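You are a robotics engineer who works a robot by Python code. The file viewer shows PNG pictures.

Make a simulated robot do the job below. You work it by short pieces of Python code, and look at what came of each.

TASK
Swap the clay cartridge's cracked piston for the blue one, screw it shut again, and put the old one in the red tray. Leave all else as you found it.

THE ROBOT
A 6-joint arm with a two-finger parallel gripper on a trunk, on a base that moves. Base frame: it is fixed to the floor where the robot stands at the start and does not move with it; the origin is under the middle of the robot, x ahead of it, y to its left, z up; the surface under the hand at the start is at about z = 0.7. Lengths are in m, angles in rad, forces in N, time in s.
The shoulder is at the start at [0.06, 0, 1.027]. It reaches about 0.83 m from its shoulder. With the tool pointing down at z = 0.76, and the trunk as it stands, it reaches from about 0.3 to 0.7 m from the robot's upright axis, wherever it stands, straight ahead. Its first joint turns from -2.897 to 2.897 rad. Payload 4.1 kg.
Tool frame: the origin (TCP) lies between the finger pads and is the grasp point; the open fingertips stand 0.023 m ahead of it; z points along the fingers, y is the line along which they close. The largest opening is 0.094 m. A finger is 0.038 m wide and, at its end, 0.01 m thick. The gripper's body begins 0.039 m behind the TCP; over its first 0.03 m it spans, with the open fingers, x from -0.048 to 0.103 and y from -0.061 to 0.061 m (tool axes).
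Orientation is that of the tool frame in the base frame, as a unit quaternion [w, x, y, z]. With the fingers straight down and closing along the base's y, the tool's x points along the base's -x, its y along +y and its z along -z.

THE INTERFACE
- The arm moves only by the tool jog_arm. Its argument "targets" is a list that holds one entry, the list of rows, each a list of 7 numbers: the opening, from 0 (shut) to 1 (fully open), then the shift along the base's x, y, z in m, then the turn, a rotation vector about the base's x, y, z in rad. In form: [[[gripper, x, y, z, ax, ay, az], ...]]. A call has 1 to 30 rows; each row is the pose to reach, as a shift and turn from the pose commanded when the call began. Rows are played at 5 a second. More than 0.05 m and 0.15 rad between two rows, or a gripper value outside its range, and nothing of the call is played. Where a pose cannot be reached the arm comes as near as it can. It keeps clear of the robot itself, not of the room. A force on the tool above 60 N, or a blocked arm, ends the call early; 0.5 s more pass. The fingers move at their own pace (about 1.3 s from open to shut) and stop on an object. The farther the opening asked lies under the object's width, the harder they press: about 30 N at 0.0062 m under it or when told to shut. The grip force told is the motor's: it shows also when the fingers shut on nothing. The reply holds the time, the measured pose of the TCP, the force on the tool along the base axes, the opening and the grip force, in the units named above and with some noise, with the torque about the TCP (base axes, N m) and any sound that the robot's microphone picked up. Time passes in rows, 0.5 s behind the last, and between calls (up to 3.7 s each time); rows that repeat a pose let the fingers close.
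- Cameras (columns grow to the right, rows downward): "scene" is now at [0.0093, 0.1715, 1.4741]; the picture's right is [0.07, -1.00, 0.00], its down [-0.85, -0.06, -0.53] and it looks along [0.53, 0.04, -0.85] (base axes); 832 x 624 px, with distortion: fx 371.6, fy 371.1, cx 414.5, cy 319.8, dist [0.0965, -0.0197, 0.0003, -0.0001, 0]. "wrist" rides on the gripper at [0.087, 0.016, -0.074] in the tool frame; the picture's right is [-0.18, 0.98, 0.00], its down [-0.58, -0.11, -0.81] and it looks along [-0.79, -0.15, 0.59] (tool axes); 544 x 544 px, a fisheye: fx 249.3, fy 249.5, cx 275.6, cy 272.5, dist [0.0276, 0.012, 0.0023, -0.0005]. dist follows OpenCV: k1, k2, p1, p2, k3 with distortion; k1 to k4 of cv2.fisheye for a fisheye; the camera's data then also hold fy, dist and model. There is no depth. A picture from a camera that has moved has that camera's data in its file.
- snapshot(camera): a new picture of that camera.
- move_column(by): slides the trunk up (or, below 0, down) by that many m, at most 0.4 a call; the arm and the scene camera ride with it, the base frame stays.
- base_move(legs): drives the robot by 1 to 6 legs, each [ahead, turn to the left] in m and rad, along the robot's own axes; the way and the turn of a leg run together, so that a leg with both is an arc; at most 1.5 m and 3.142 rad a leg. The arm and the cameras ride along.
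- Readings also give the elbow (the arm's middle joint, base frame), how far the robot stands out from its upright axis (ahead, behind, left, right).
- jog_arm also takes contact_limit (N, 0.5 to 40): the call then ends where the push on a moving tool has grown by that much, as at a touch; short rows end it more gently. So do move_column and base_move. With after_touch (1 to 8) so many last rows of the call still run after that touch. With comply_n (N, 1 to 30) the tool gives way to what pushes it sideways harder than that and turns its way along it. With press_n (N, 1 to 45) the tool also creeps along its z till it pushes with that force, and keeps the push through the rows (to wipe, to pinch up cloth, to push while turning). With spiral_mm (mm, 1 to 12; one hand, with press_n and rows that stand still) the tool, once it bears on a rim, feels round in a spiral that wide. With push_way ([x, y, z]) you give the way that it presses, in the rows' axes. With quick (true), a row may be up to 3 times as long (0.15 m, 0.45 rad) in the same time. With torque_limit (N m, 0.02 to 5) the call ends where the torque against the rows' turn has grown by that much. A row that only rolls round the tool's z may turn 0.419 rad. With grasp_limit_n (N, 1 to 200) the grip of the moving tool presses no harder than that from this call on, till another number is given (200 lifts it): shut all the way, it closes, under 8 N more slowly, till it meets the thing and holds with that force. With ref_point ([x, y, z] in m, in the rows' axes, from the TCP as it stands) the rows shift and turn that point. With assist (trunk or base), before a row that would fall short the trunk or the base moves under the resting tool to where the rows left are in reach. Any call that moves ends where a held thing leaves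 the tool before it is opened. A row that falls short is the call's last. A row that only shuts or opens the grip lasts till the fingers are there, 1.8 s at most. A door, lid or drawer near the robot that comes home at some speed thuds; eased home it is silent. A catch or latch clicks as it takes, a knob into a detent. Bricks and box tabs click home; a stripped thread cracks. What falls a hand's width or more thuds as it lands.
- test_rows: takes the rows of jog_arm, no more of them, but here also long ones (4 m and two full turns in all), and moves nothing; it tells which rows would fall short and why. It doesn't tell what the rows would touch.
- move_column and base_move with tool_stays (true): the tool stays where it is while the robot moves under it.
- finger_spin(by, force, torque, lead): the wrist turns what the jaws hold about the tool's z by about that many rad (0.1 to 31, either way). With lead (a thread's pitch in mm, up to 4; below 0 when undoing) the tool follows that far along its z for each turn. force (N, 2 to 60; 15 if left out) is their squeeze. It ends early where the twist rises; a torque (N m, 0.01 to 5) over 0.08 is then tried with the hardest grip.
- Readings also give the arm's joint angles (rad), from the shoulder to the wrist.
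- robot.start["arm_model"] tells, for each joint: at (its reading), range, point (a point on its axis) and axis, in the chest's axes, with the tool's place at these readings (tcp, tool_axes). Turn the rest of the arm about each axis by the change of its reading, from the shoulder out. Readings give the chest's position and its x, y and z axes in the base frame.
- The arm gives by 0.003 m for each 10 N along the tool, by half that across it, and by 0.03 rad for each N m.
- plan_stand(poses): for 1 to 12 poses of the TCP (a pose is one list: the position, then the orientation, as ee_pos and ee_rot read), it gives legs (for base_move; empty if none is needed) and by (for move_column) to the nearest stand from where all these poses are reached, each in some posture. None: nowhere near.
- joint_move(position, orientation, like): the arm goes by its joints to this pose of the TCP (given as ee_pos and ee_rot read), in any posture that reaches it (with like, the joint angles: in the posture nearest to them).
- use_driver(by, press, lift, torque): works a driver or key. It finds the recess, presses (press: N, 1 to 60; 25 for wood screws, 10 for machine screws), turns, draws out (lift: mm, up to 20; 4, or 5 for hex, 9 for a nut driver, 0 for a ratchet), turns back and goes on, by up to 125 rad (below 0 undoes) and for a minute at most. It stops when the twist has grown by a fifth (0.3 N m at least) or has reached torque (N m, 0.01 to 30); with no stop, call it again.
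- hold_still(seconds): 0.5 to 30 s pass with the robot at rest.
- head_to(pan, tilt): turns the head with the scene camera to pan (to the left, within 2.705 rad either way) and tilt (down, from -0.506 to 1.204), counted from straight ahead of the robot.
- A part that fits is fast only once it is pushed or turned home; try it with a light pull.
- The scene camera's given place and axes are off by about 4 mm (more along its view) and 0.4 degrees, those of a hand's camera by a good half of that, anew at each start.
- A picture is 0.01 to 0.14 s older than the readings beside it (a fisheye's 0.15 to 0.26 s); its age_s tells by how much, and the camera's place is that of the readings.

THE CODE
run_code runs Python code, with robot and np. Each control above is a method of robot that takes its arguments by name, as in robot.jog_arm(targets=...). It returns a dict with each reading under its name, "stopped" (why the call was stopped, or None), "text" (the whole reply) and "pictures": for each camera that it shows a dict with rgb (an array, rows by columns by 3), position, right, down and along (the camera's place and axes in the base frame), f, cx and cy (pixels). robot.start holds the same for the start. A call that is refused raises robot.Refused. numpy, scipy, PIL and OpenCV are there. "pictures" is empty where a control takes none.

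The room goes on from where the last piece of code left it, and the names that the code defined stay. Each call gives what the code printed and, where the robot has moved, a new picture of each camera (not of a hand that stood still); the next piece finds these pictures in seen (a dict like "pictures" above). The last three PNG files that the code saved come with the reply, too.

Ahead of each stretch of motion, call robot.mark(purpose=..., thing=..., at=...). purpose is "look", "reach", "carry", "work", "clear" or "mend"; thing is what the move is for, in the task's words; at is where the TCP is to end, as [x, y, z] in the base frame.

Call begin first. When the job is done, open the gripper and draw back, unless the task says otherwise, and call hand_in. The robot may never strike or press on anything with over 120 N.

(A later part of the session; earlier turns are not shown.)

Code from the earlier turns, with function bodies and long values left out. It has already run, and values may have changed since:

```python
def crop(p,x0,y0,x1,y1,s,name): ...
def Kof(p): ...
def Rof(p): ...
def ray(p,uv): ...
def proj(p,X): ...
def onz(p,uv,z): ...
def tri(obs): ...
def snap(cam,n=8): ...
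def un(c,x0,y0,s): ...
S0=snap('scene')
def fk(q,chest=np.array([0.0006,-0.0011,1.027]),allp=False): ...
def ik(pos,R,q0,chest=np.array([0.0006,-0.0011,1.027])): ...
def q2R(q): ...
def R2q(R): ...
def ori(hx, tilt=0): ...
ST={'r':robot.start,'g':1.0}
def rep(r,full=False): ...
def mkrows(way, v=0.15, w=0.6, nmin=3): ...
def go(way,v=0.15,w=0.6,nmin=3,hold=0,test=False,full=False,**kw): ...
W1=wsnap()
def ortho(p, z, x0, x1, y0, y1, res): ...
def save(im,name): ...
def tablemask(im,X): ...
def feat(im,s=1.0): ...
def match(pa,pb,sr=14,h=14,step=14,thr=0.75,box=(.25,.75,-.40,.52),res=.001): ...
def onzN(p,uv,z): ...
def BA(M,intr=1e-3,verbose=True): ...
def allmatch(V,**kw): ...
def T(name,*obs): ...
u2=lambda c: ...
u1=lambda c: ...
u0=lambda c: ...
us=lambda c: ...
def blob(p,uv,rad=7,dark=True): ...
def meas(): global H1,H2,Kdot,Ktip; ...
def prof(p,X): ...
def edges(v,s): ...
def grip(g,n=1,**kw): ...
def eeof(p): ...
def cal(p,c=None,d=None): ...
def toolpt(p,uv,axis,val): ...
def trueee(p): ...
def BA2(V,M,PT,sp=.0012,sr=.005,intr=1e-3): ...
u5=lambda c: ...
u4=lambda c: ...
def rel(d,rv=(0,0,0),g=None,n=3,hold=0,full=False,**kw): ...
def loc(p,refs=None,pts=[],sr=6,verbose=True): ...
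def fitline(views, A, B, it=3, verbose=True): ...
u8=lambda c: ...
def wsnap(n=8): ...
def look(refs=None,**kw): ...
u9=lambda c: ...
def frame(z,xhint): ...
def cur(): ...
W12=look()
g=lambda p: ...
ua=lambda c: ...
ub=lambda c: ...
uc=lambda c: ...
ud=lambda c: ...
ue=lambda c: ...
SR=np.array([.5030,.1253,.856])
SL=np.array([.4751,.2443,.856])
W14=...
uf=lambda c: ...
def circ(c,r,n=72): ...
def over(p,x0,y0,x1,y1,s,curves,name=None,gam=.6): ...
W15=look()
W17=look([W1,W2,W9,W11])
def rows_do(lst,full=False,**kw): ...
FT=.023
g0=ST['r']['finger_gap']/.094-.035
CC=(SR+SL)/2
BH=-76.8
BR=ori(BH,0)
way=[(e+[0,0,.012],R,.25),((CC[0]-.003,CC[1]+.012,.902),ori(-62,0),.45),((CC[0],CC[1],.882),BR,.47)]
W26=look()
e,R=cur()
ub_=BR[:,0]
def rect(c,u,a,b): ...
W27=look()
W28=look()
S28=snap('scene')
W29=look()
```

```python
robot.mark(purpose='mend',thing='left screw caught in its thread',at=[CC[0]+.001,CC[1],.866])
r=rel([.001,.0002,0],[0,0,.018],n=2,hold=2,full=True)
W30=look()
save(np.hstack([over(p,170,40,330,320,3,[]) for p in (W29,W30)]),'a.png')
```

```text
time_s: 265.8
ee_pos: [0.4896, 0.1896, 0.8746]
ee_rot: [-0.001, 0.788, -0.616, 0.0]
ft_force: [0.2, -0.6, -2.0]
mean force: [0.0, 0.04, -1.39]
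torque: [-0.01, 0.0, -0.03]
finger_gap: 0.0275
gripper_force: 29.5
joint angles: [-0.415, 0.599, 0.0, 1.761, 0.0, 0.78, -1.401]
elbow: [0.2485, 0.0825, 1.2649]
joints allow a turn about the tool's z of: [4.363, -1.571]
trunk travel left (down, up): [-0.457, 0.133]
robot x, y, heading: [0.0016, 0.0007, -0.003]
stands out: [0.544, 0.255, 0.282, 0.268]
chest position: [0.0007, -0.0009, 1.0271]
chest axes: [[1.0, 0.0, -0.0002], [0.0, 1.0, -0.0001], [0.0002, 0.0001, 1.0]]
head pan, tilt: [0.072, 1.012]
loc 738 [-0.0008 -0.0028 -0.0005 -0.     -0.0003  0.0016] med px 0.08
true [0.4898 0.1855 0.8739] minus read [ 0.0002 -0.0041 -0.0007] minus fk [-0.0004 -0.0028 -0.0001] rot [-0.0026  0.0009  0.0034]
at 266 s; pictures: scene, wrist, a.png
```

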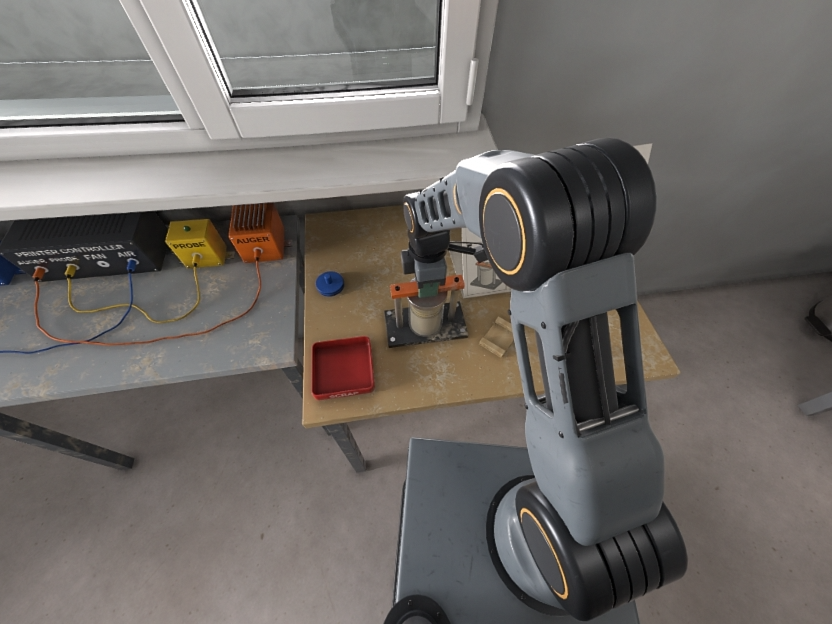

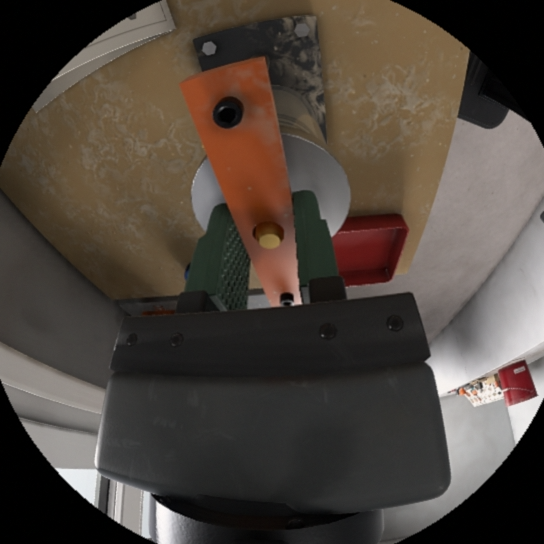

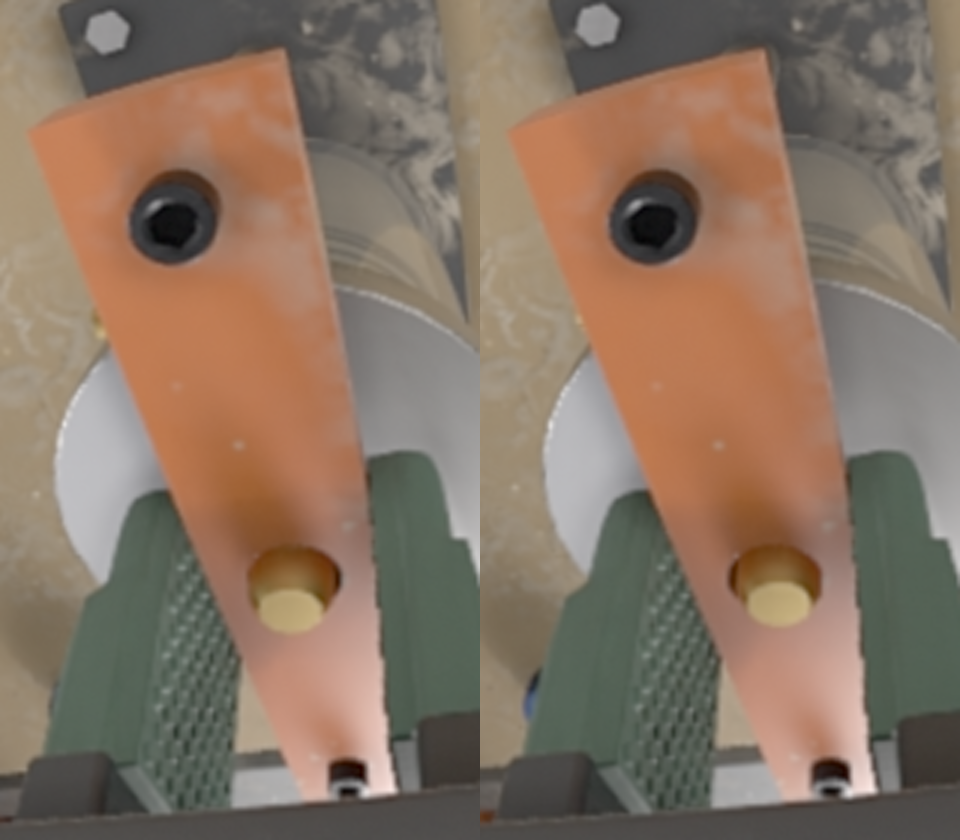

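```python
BP=np.array([.3644,.1564,.7285])
robot.mark(purpose='carry',thing='orange bar with both screws',at=list(BP))
r=rows_do([[0,-.0005,0,z] for z in np.linspace(.004,.030,7)],contact_limit=5)
if not r['stopped']:
    e,R=cur(); BR2=R
    way=[(e+[-.015,-.003,.008],BR,0),((.385,.161,.895),BR,0),(BP+[0,0,.09],BR,0),(BP+[0,0,.014],BR,0)]
    go(way,v=.1,test=True)
    r=go(way,v=.1)
W31=look(); S31=snap('scene')
crop(g(W31),150,40,400,320,4,'a.png'); crop(S31,375,250,485,390,7,'b.png')
```

```text
t 267.6 pos [0.4887, 0.1898, 0.9028] rot [-0.001, 0.788, -0.616, 0.0] F [-0.2, -0.3, -1.5] T [0.02, -0.02, 0.04] gap 0.0275 gf 29.8 stop: None
  q [-0.415, 0.541, 0.0, 1.751, 0.0, 0.848, -1.401] chest [0.0007, -0.001, 1.027] {"joints allow a turn about the tool's z of": [4.363, -1.571]}
16 every row is in reach
t 271.1 pos [0.364, 0.1573, 0.742] rot [0.001, 0.783, -0.622, 0.0] F [-1.1, -0.3, -1.2] T [0.0, 0.03, 0.01] gap 0.0275 gf 29.9 stop: None
  q [-0.48, 0.71, 0.0, 2.203, -0.002, 0.229, -1.319] chest [0.0008, -0.0009, 1.027] {"joints allow a turn about the tool's z of": [4.363, -1.745]}
loc 15 [ 0.0015 -0.0012  0.0028 -0.0021 -0.0013 -0.0046] med px 0.21
true [0.3657 0.1538 0.7469] minus read [ 0.0017 -0.0035  0.0049] minus fk [ 0.001  -0.0035  0.0036] rot [-0.0024 -0.0031 -0.0027]
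at 271 s; pictures: scene, wrist, a.png, b.png
```

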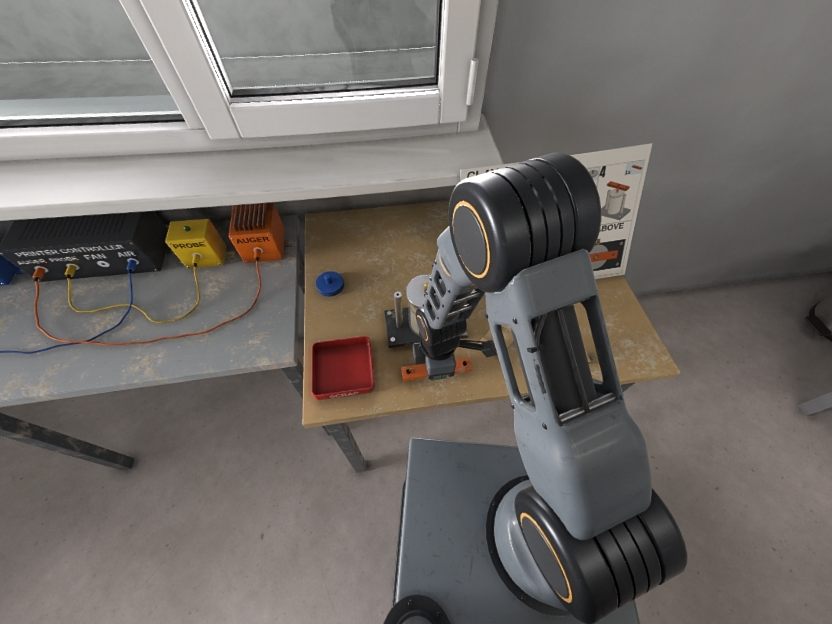

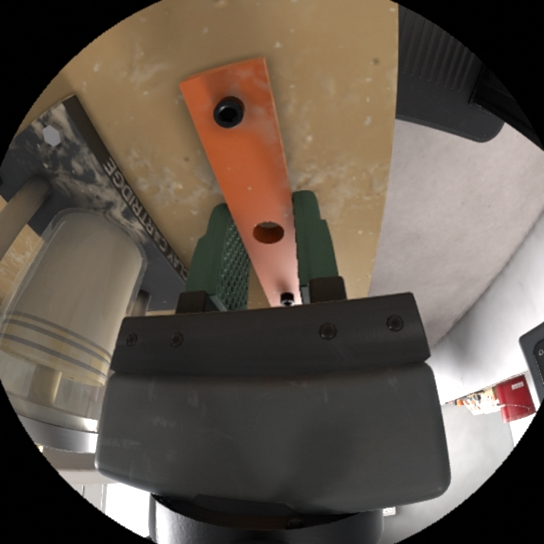

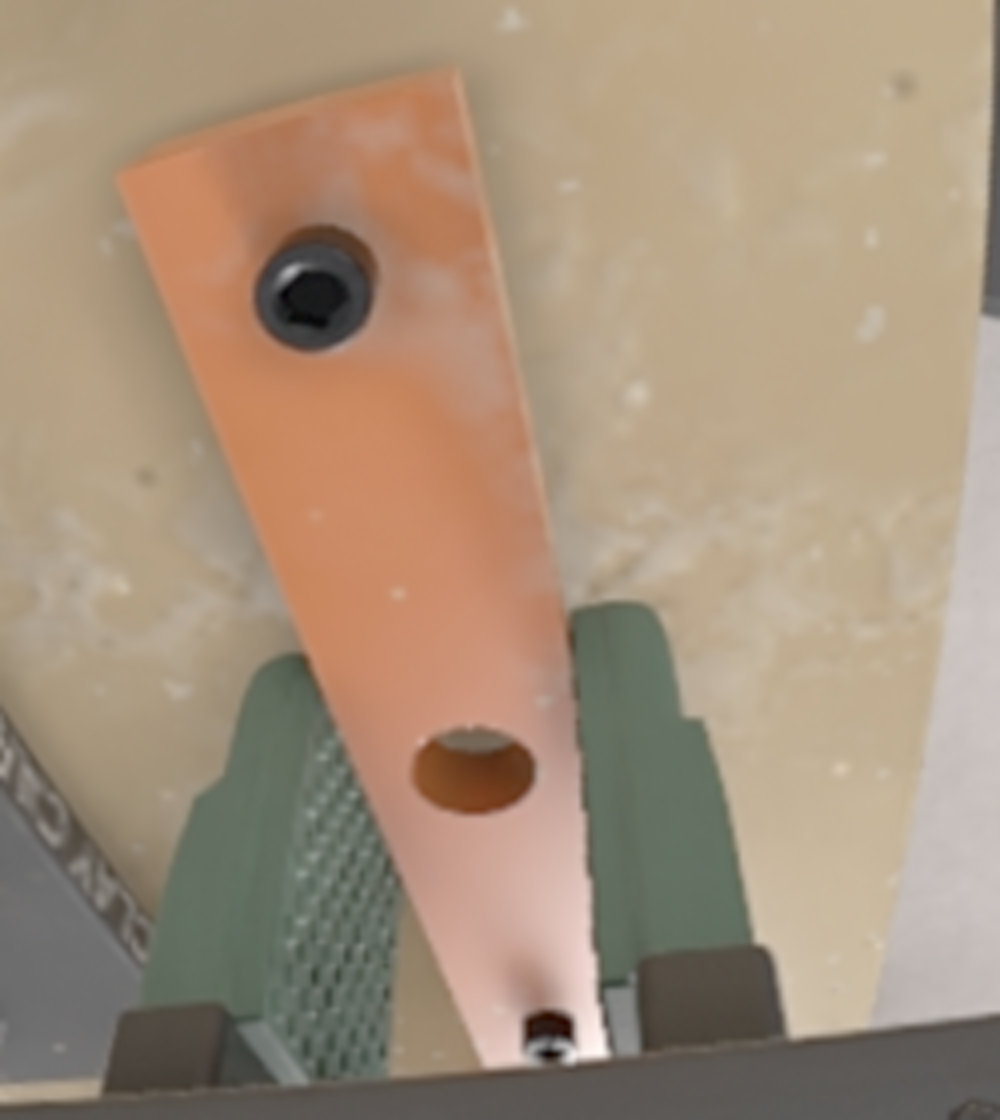

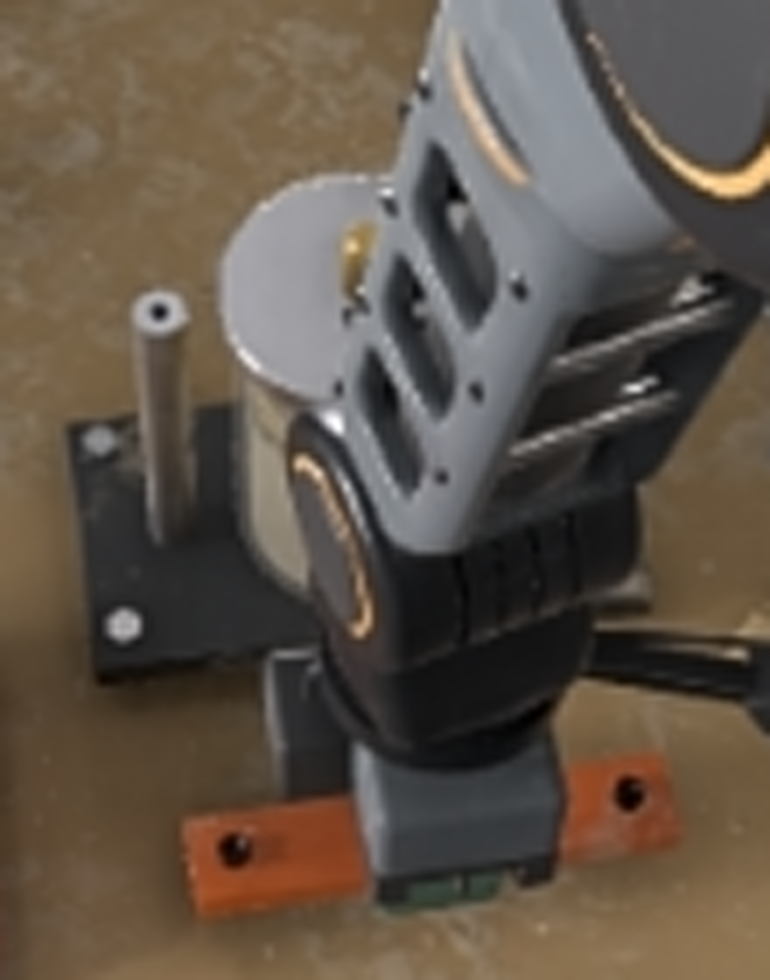

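```python
r=rel([0,0,-.021],n=9,contact_limit=4)
W32=wsnap(); BARP=cur(); BARPr=ST['r']
if r['stopped']:
    robot.mark(purpose='clear',thing='orange bar with both screws',at=list(BP+[0,0,.1]))
    grip(.45)
    W33=wsnap()
    robot.mark(purpose='reach',thing='lid of the cartridge',at=[CC[0],CC[1],.868])
    e,R=cur()
    way=[(e+[0,0,.1],BR,.4),((.39,.163,.885),BR,.32),((CC[0]-.012,CC[1],.903),BR,.3),((CC[0],CC[1]+.003,.885),BR,.3)]
    r=go(way,v=.13)
    W34=look(); e,R=cur(); print(e+R@[0,0,FT]-CC)
    over(W34,150,40,400,320,4,[circ([CC[0],CC[1],.863],.006),circ([SR[0],SR[1],.838],.003),circ([SR[0],SR[1],.838],.008),circ([CC[0],CC[1],.838],.0435),circ([SL[0],SL[1],.838],.008)],'a.png')
    crop(g(W33),150,40,400,320,3,'b.png')
```

```text
t 273.3 pos [0.363, 0.1575, 0.7275] rot [0.001, 0.783, -0.622, 0.001] F [-0.2, -0.2, -0.6] T [0.01, 0.04, 0.02] gap 0.0275 gf 30.0 stop: stopped in row 8: the force on the tool changed by as much as was asked; the commanded pose now lies on the row's line, as far along as the tool got
  q [-0.48, 0.757, 0.0, 2.189, -0.003, 0.195, -1.316] chest [0.0007, -0.001, 1.027] {"joints allow a turn about the tool's z of": [4.363, -1.745], 'stopped in row 8': "the force on the tool changed by as much as was asked; the commanded pose now lies on the row's line, as far along as the tool got"}
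t 274.0 pos [0.363, 0.1576, 0.7274] rot [0.001, 0.783, -0.622, 0.0] F [0.1, -0.6, -1.7] T [-0.01, -0.03, -0.02] gap 0.0427 gf 0.0 stop: None
  q [-0.48, 0.759, 0.0, 2.187, -0.003, 0.195, -1.318] chest [0.0006, -0.001, 1.027] {'mean force': [-0.04, -0.1, -0.67], "joints allow a turn about the tool's z of": [4.363, -1.745]}
t 277.0 pos [0.49, 0.189, 0.8847] rot [0.0, 0.783, -0.622, 0.0] F [-0.6, 0.0, -0.6] T [0.01, 0.01, 0.0] gap 0.029 gf 0.2 stop: None
  q [-0.415, 0.574, 0.0, 1.761, 0.0, 0.805, -1.384] chest [0.0008, -0.0009, 1.027] {"joints allow a turn about the tool's z of": [4.363, -1.571]}
loc 575 [-0.0033 -0.0017  0.0017 -0.0011  0.001   0.0001] med px 0.06
true [0.4877 0.1841 0.8874] minus read [-0.0023 -0.0049  0.0027] minus fk [-0.0019 -0.0039  0.0018] rot [-0.0019  0.0026  0.0018]
[-0.0014 -0.0007  0.0084]
at 277 s; pictures: scene, wrist, a.png, b.png
```

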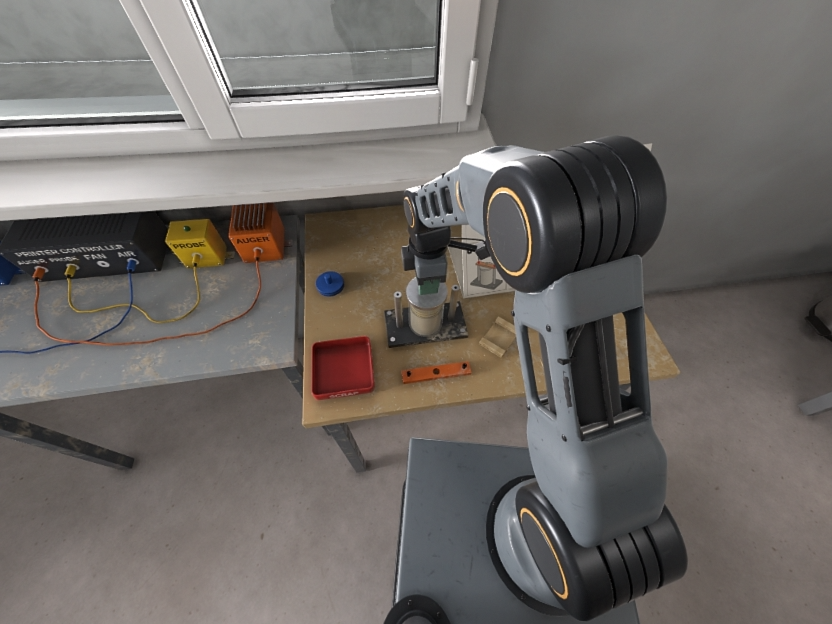

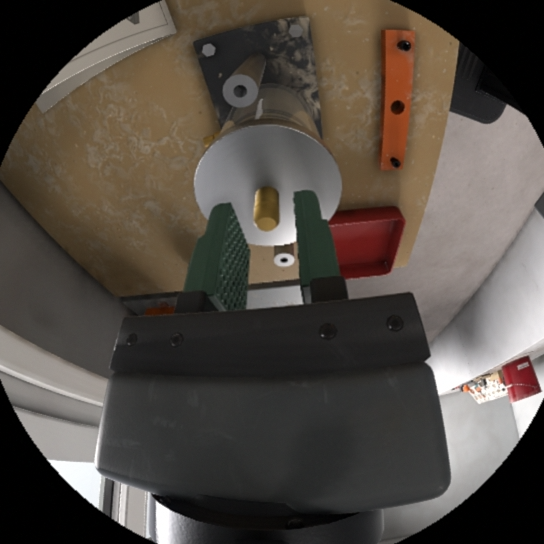

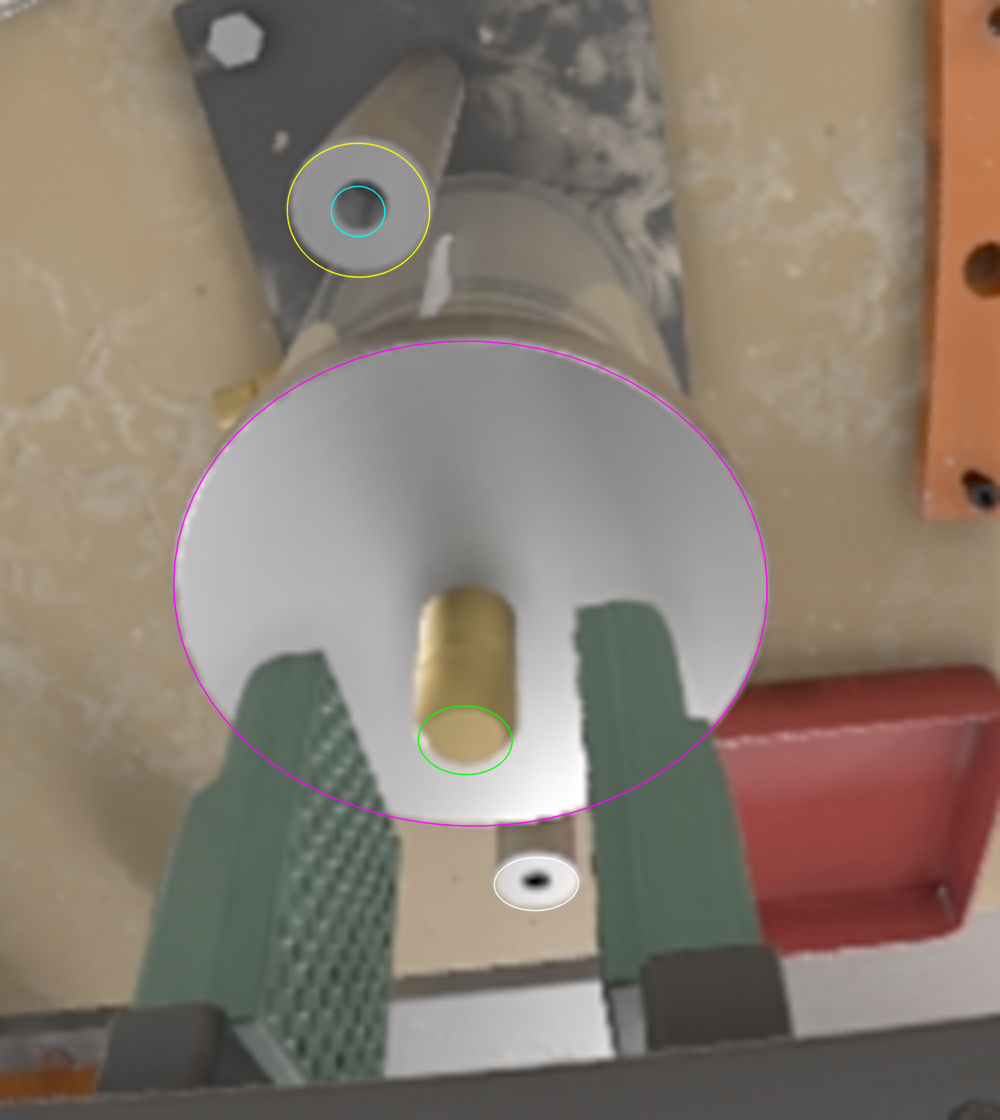

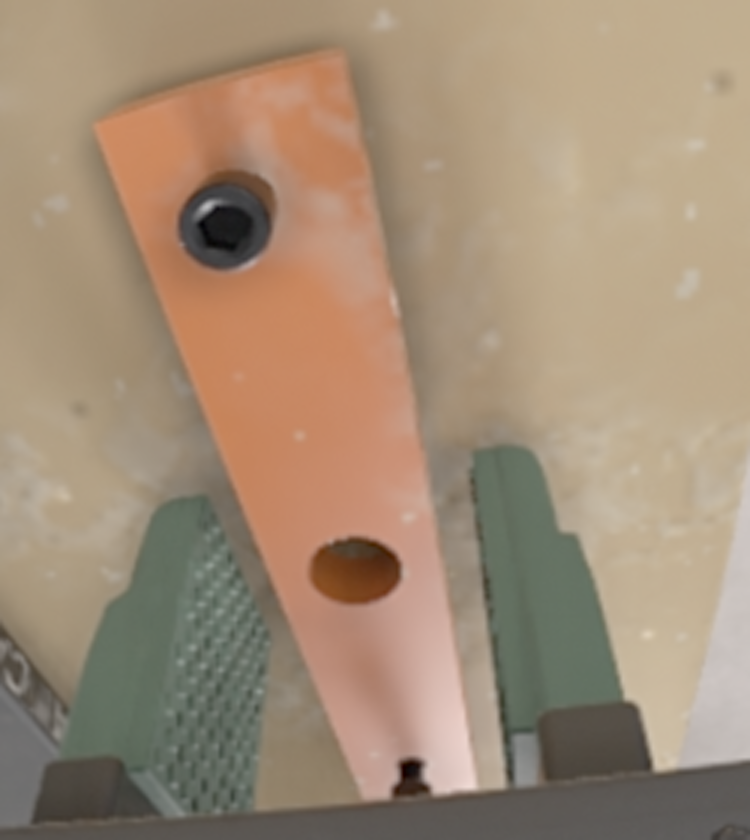

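```python
r=go([((CC[0],CC[1]-.0003,.8675),BR,.24)],v=.04,contact_limit=3)
grip(0)
W35=look(); LIDG=cur(); LIDr=ST['r']
LP=np.array([.580,.292,.745])
robot.mark(purpose='carry',thing='lid of the cartridge',at=list(LP))
r=rel([0,0,.028],n=7,hold=1,contact_limit=12)
W36=look(); S36=snap('scene')
crop(g(W36),150,40,400,320,3,'a.png'); crop(S36,375,250,485,390,7,'b.png')
```

```text
t 278.4 pos [0.4896, 0.1889, 0.8643] rot [0.001, 0.783, -0.622, 0.001] F [0.1, -0.1, 0.1] T [-0.03, -0.04, 0.01] gap 0.0244 gf 0.2 stop: None
  q [-0.415, 0.618, 0.0, 1.761, -0.002, 0.763, -1.384] chest [0.0006, -0.001, 1.027] {"joints allow a turn about the tool's z of": [4.363, -1.571]}
t 279.2 pos [0.4895, 0.189, 0.8642] rot [0.001, 0.783, -0.622, 0.001] F [-0.5, -1.4, -0.2] T [0.08, 0.04, 0.03] gap 0.0137 gf 30.1 stop: None
  q [-0.415, 0.62, 0.0, 1.761, -0.002, 0.763, -1.384] chest [0.0006, -0.001, 1.027] {'mean force': [-0.33, 0.04, -0.04], "joints allow a turn about the tool's z of": [4.363, -1.571]}
loc 547 [-0.0005 -0.003  -0.0003  0.0001  0.0009 -0.0004] med px 0.06
true [0.4896 0.1845 0.865 ] minus read [ 0.0001 -0.0045  0.0008] minus fk [-0.0002 -0.0034  0.001 ] rot [0.0002 0.0021 0.0017]
t 281.0 pos [0.4895, 0.1889, 0.8936] rot [0.001, 0.783, -0.622, 0.0] F [0.5, -1.4, -2.1] T [-0.02, -0.02, -0.04] gap 0.0136 gf 30.0 stop: None
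  q [-0.415, 0.564, 0.0, 1.751, -0.002, 0.829, -1.384] chest [0.0007, -0.001, 1.027] {"joints allow a turn about the tool's z of": [4.363, -1.571]}
loc 517 [-0.0004 -0.0031 -0.0015 -0.0021  0.0012  0.0013] med px 0.06
true [0.4899 0.185  0.8918] minus read [ 0.0004 -0.0039 -0.0018] minus fk [-0.0006 -0.0031 -0.0012] rot [-0.0015  0.0017  0.0021]
at 281 s; pictures: scene, wrist, a.png, b.png
```

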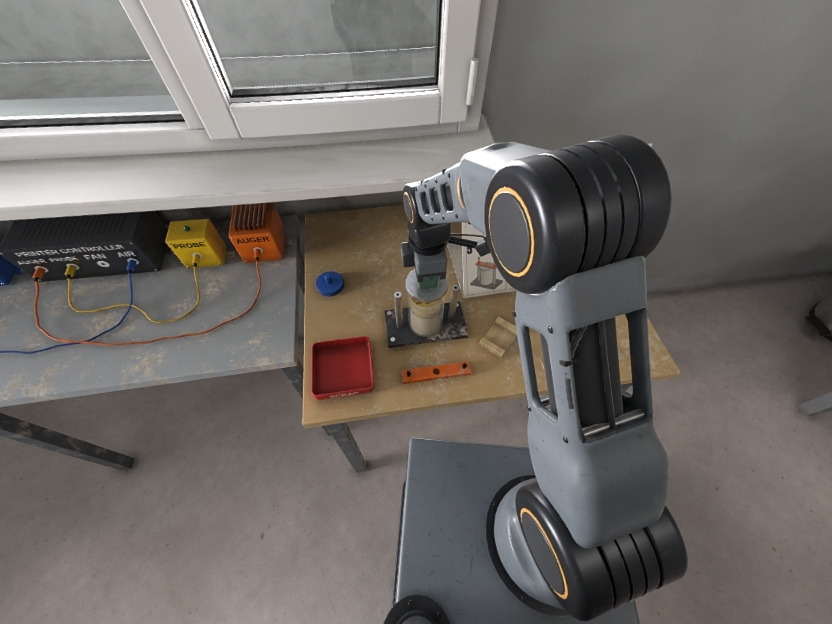

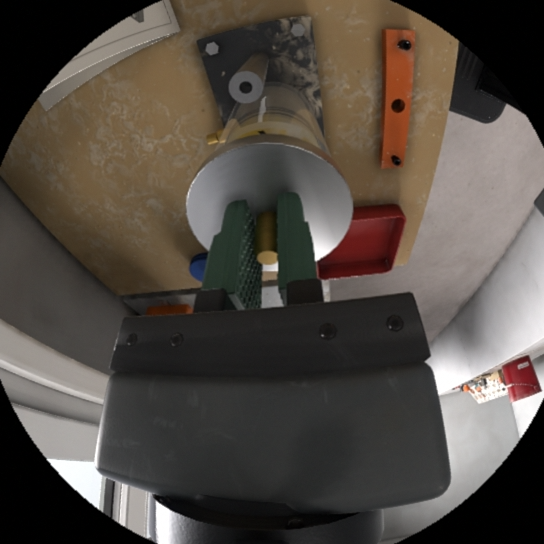

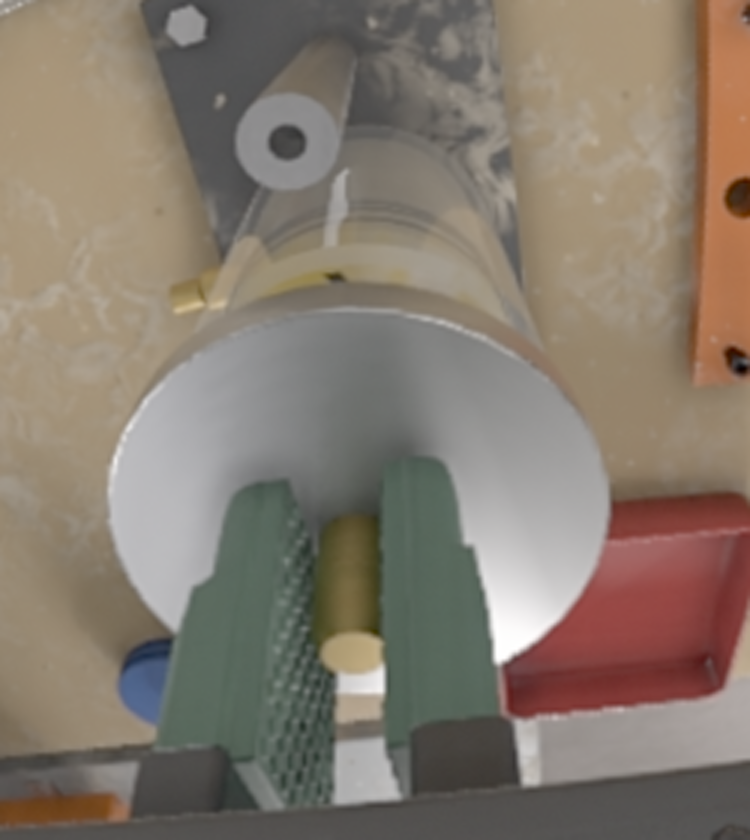

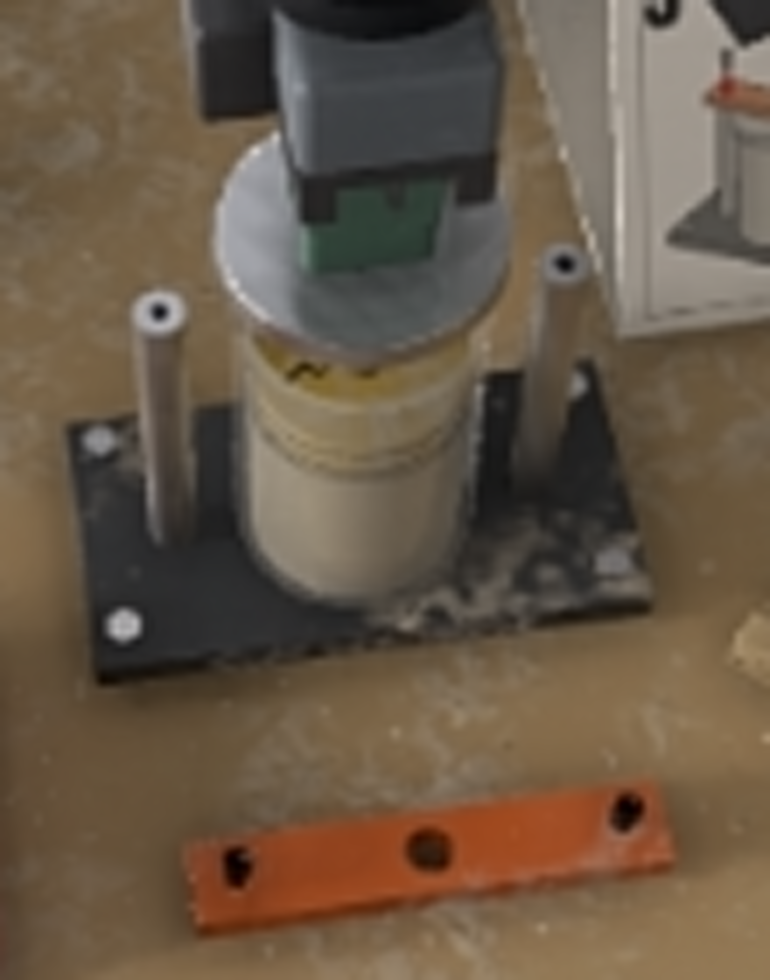

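```python
e,R=cur()
way=[(e+[.025,.02,.006],BR,0),((.572,.28,.875),BR,0),((LP[0],LP[1],.81),BR,0),((LP[0],LP[1],.753),BR,0)]
go(way,v=.12,test=True)
r=go(way,v=.12)
r=rel([0,0,-.022],n=9,contact_limit=4)
W37=wsnap(); LIDP=cur(); LIDPr=ST['r']
if r['stopped']:
    robot.mark(purpose='clear',thing='lid of the cartridge',at=list(LP+[0,0,.1]))
    grip(.27)
    W38=wsnap()
    robot.mark(purpose='reach',thing='cracked piston',at=[CC[0],CC[1],.83])
    e,R=cur()
    way=[(e+[0,0,.07],BR,.27),((.56,.27,.87),BR,.27),((CC[0]+.01,CC[1]+.013,.885),BR,.25),((CC[0],CC[1]+.0035,.868),BR,.25)]
    r=go(way,v=.13)
    W39=look(); S39=snap('scene'); e,R=cur(); print(e+R@[0,0,FT]-CC)
    over(W39,150,40,400,320,4,[circ([CC[0],CC[1],.825],.007),circ([SR[0],SR[1],.838],.008),circ([CC[0],CC[1],.83],.036),circ([CC[0],CC[1],.80],.035)],'a.png')
    crop(S39,305,245,485,390,6,'b.png')
```

```text
13 every row is in reach
t 284.0 pos [0.5787, 0.2959, 0.7537] rot [-0.004, 0.783, -0.622, 0.001] F [-0.1, -0.8, -2.5] T [0.02, 0.0, 0.05] gap 0.0136 gf 29.9 stop: None
  q [-0.517, 1.206, 0.0, 1.007, 0.003, 0.918, -1.285] chest [0.0008, -0.0009, 1.027] {"joints allow a turn about the tool's z of": [4.189, -1.571]}
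t 286.1 pos [0.5813, 0.2956, 0.7403] rot [-0.004, 0.783, -0.622, 0.001] F [-0.5, 0.5, -1.7] T [0.02, 0.05, 0.0] gap 0.0136 gf 29.9 stop: stopped in row 8: the force on the tool changed by as much as was asked; the commanded pose now lies on the row's line, as far along as the tool got
  q [-0.517, 1.239, 0.0, 0.984, 0.003, 0.908, -1.286] chest [0.0008, -0.0009, 1.027] {"joints allow a turn about the tool's z of": [4.189, -1.571], 'stopped in row 8': "the force on the tool changed by as much as was asked; the commanded pose now lies on the row's line, as far along as the tool got"}
t 286.8 pos [0.5813, 0.2957, 0.7403] rot [-0.004, 0.783, -0.622, 0.001] F [1.0, -1.1, 0.0] T [0.01, 0.01, 0.0] gap 0.0256 gf 0.0 stop: None
  q [-0.517, 1.241, 0.0, 0.983, 0.003, 0.909, -1.285] chest [0.0006, -0.0009, 1.027] {'mean force': [0.15, -0.34, -0.39], "joints allow a turn about the tool's z of": [4.189, -1.571]}
t 289.6 pos [0.4878, 0.1895, 0.8672] rot [0.0, 0.786, -0.618, 0.0] F [-1.1, 0.0, 0.2] T [-0.02, 0.01, 0.03] gap 0.0224 gf 0.0 stop: None
  q [-0.417, 0.607, 0.0, 1.77, 0.0, 0.764, -1.391] chest [0.0007, -0.001, 1.027] {"joints allow a turn about the tool's z of": [4.363, -1.571]}
loc 492 [-0.001  -0.0024  0.0005  0.     -0.0001  0.0006] med px 0.06
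true [0.4879 0.185  0.8696] minus read [ 0.0001 -0.0045  0.0024] minus fk [-0.0002 -0.0033  0.0018] rot [-0.0005 -0.0018 -0.0007]
[-0.0011  0.0002 -0.0094]
at 290 s; pictures: scene, wrist, a.png, b.png
```

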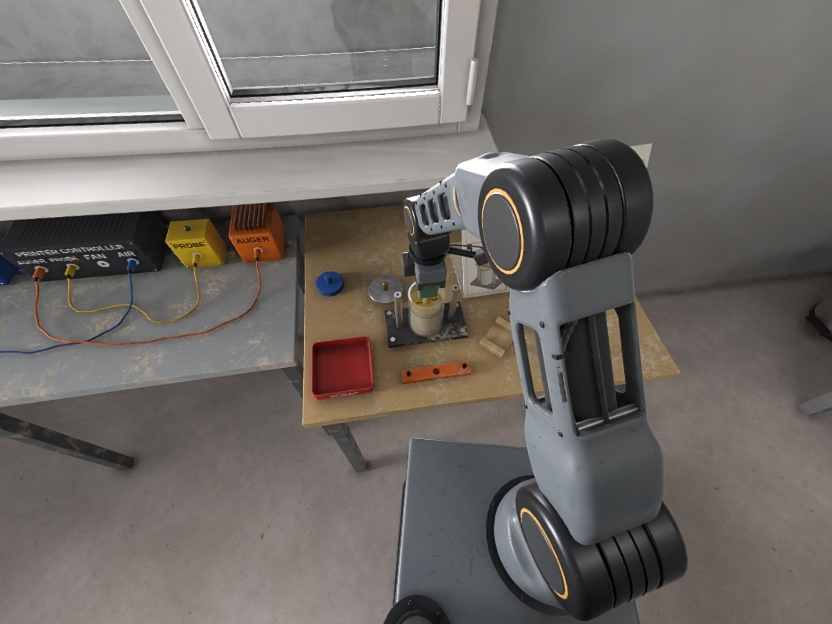

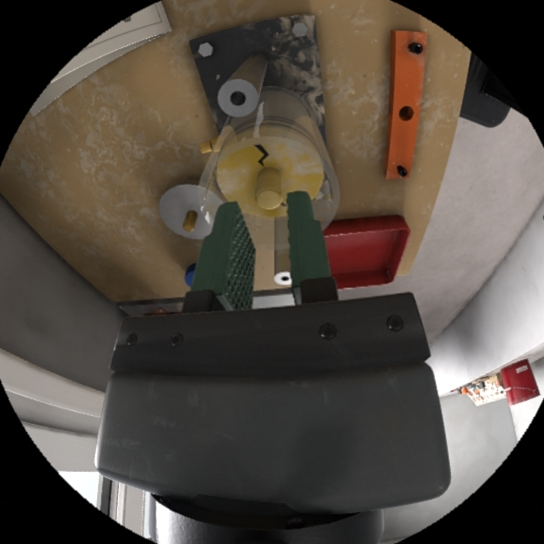

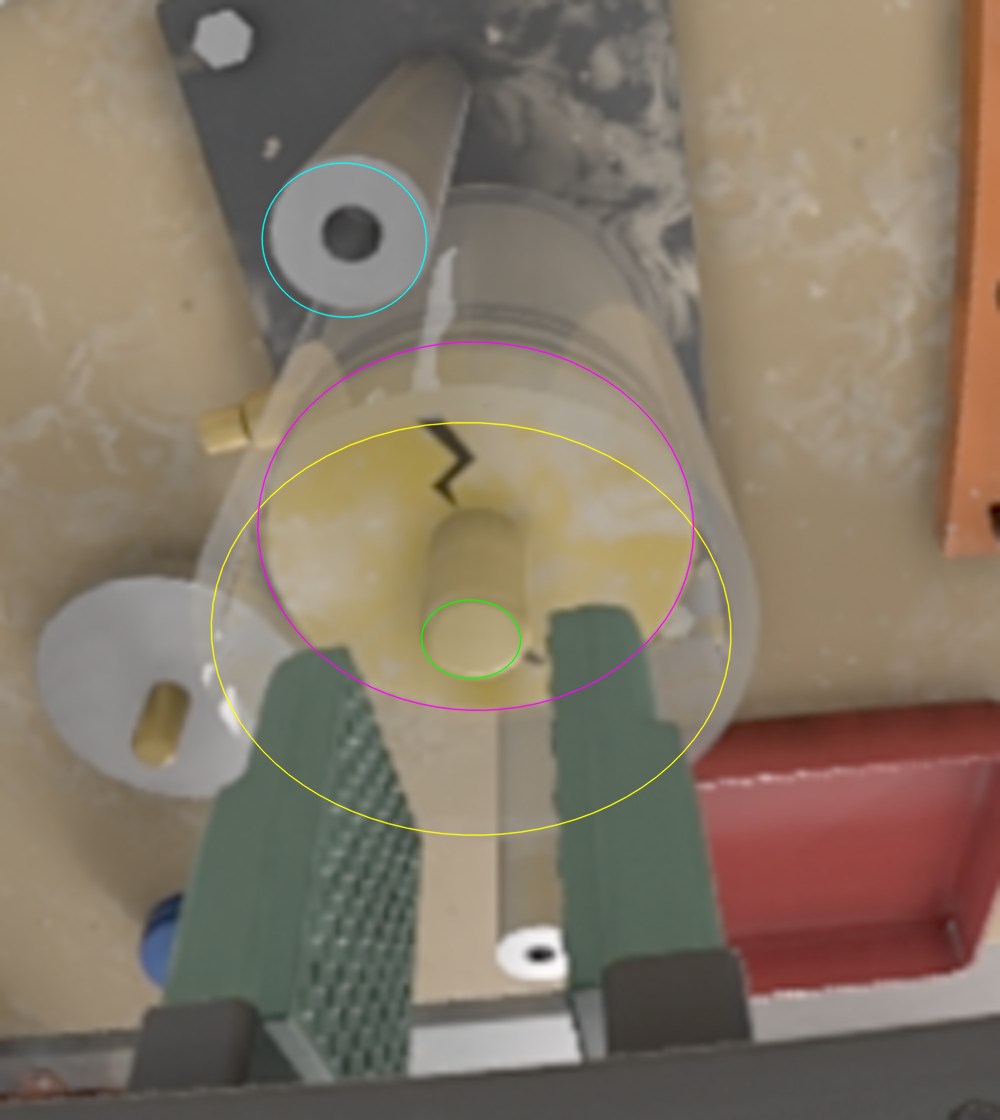

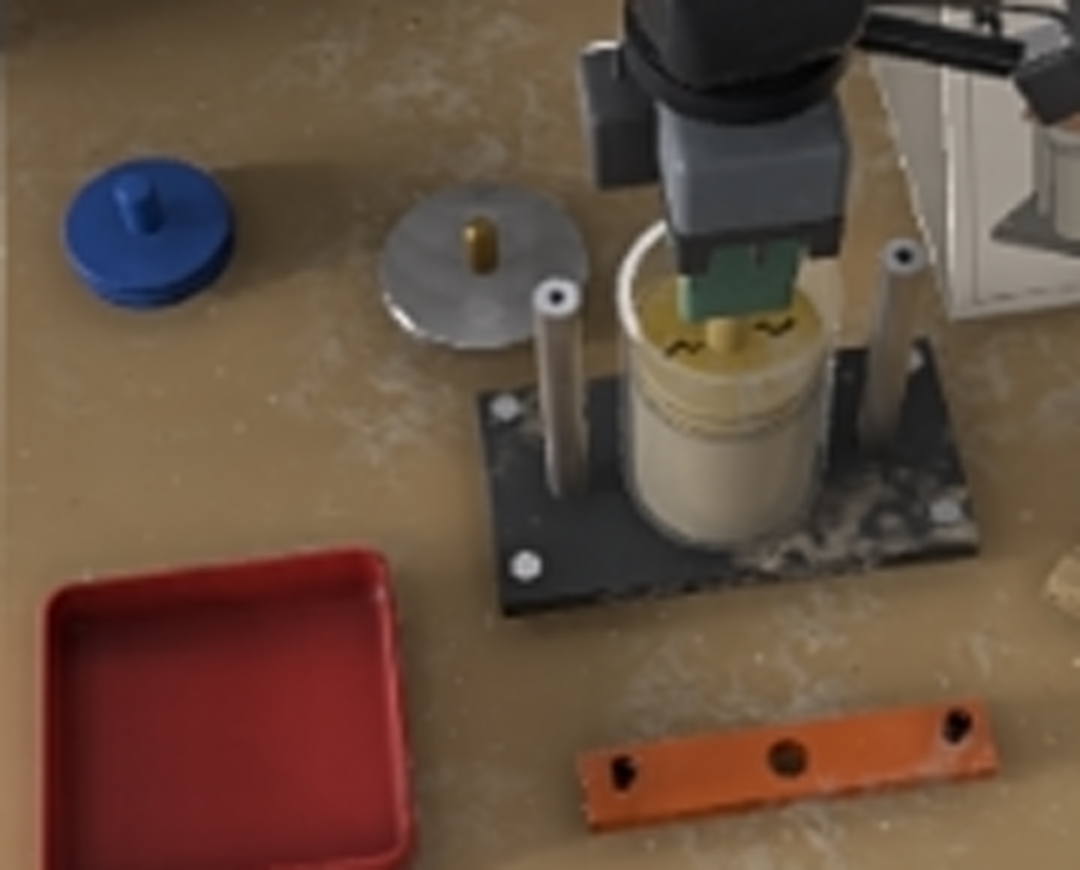

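```python
def hole(p,X,rad):
    uv=proj(cal(p),X); dist=np.linalg.norm(X-cal(p)['position']); rp=max(3,int(round(rad/dist*p['f'])))
    return blob(p,uv,rp)[0]
PR_=np.array([SR[0],SR[1],.838]); PL_=np.array([SL[0],SL[1],.838])
PR_=T('postR',*[(p,hole(p,PR_,.006 if p['model']=='fisheye' else .007)) for p in (W34,W35,W36,W39,S39)])
PL_=T('postL',*[(p,hole(p,PL_,.0045 if p['model']=='fisheye' else .007)) for p in (W34,W39,S39)])
print((PR_+PL_)/2,np.linalg.norm(PR_-PL_))
r=go([((CC[0]-.0004,CC[1]-.0003,.848),BR,.235),((CC[0]-.0004,CC[1]-.0003,.8325),BR,.235)],v=.04,contact_limit=3)
if not r['stopped']:
    grip(0)
    W40=look(); PISG=cur(); PISr=ST['r']
    robot.mark(purpose='work',thing='cracked piston',at=[CC[0],CC[1],.9])
    r=rel([0,0,.068],n=14,hold=1,contact_limit=20)
W41=look(); S41=snap('scene')
crop(g(W41),150,40,400,320,3,'a.png'); crop(S41,375,250,485,390,7,'b.png')
```

```text
postR [0.5027 0.1247 0.8374] [[0.1, 0.2], [0.2, -0.0], [0.4, 0.1], [-1.0, 0.1], [0.1, 0.1]]
postL [0.4749 0.244  0.8375] [[0.3, 0.2], [-1.0, 0.4], [0.1, 0.3]]
[0.4888 0.1843 0.8375] 0.12247921638060472
t 291.8 pos [0.4881, 0.1885, 0.8306] rot [-0.001, 0.783, -0.622, 0.001] F [0.0, -0.2, -0.2] T [-0.05, 0.01, -0.02] gap 0.0224 gf 0.1 stop: None
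  q [-0.415, 0.689, 0.0, 1.765, -0.002, 0.686, -1.382] chest [0.0006, -0.001, 1.027] {"joints allow a turn about the tool's z of": [4.363, -1.571]}
t 292.6 pos [0.4884, 0.189, 0.8305] rot [0.002, 0.783, -0.621, -0.002] F [0.5, 0.2, 0.4] T [-0.01, 0.0, 0.03] gap 0.0148 gf 30.0 stop: None
  q [-0.415, 0.689, 0.0, 1.761, 0.002, 0.696, -1.386] chest [0.0006, -0.001, 1.027] {'mean force': [-0.18, 0.01, 0.11], "joints allow a turn about the tool's z of": [4.363, -1.571]}
loc 454 [-0.0014 -0.0021 -0.0006 -0.0024 -0.0016 -0.002 ] med px 0.07
true [0.4885 0.1848 0.832 ] minus read [ 0.0001 -0.0042  0.0015] minus fk [-0.0008 -0.0033  0.0003] rot [-0.0014 -0.0019 -0.0015]
t 295.8 pos [0.4889, 0.1885, 0.8996] rot [0.001, 0.783, -0.622, 0.0] F [-0.6, 0.8, -0.8] T [-0.03, 0.02, 0.03] gap 0.0146 gf 30.4 stop: None
  q [-0.414, 0.55, 0.0, 1.751, 0.002, 0.843, -1.388] chest [0.0005, -0.001, 1.027] {"joints allow a turn about the tool's z of": [4.363, -1.571]}
loc 482 [-0.002  -0.0015 -0.002  -0.0001 -0.0005  0.0004] med px 0.06
true [0.4894 0.1842 0.8977] minus read [ 0.0005 -0.0043 -0.0019] minus fk [-0.0003 -0.0037 -0.0019] rot [-0.0008  0.0026  0.0006]
at 296 s; pictures: scene, wrist, a.png, b.png
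```

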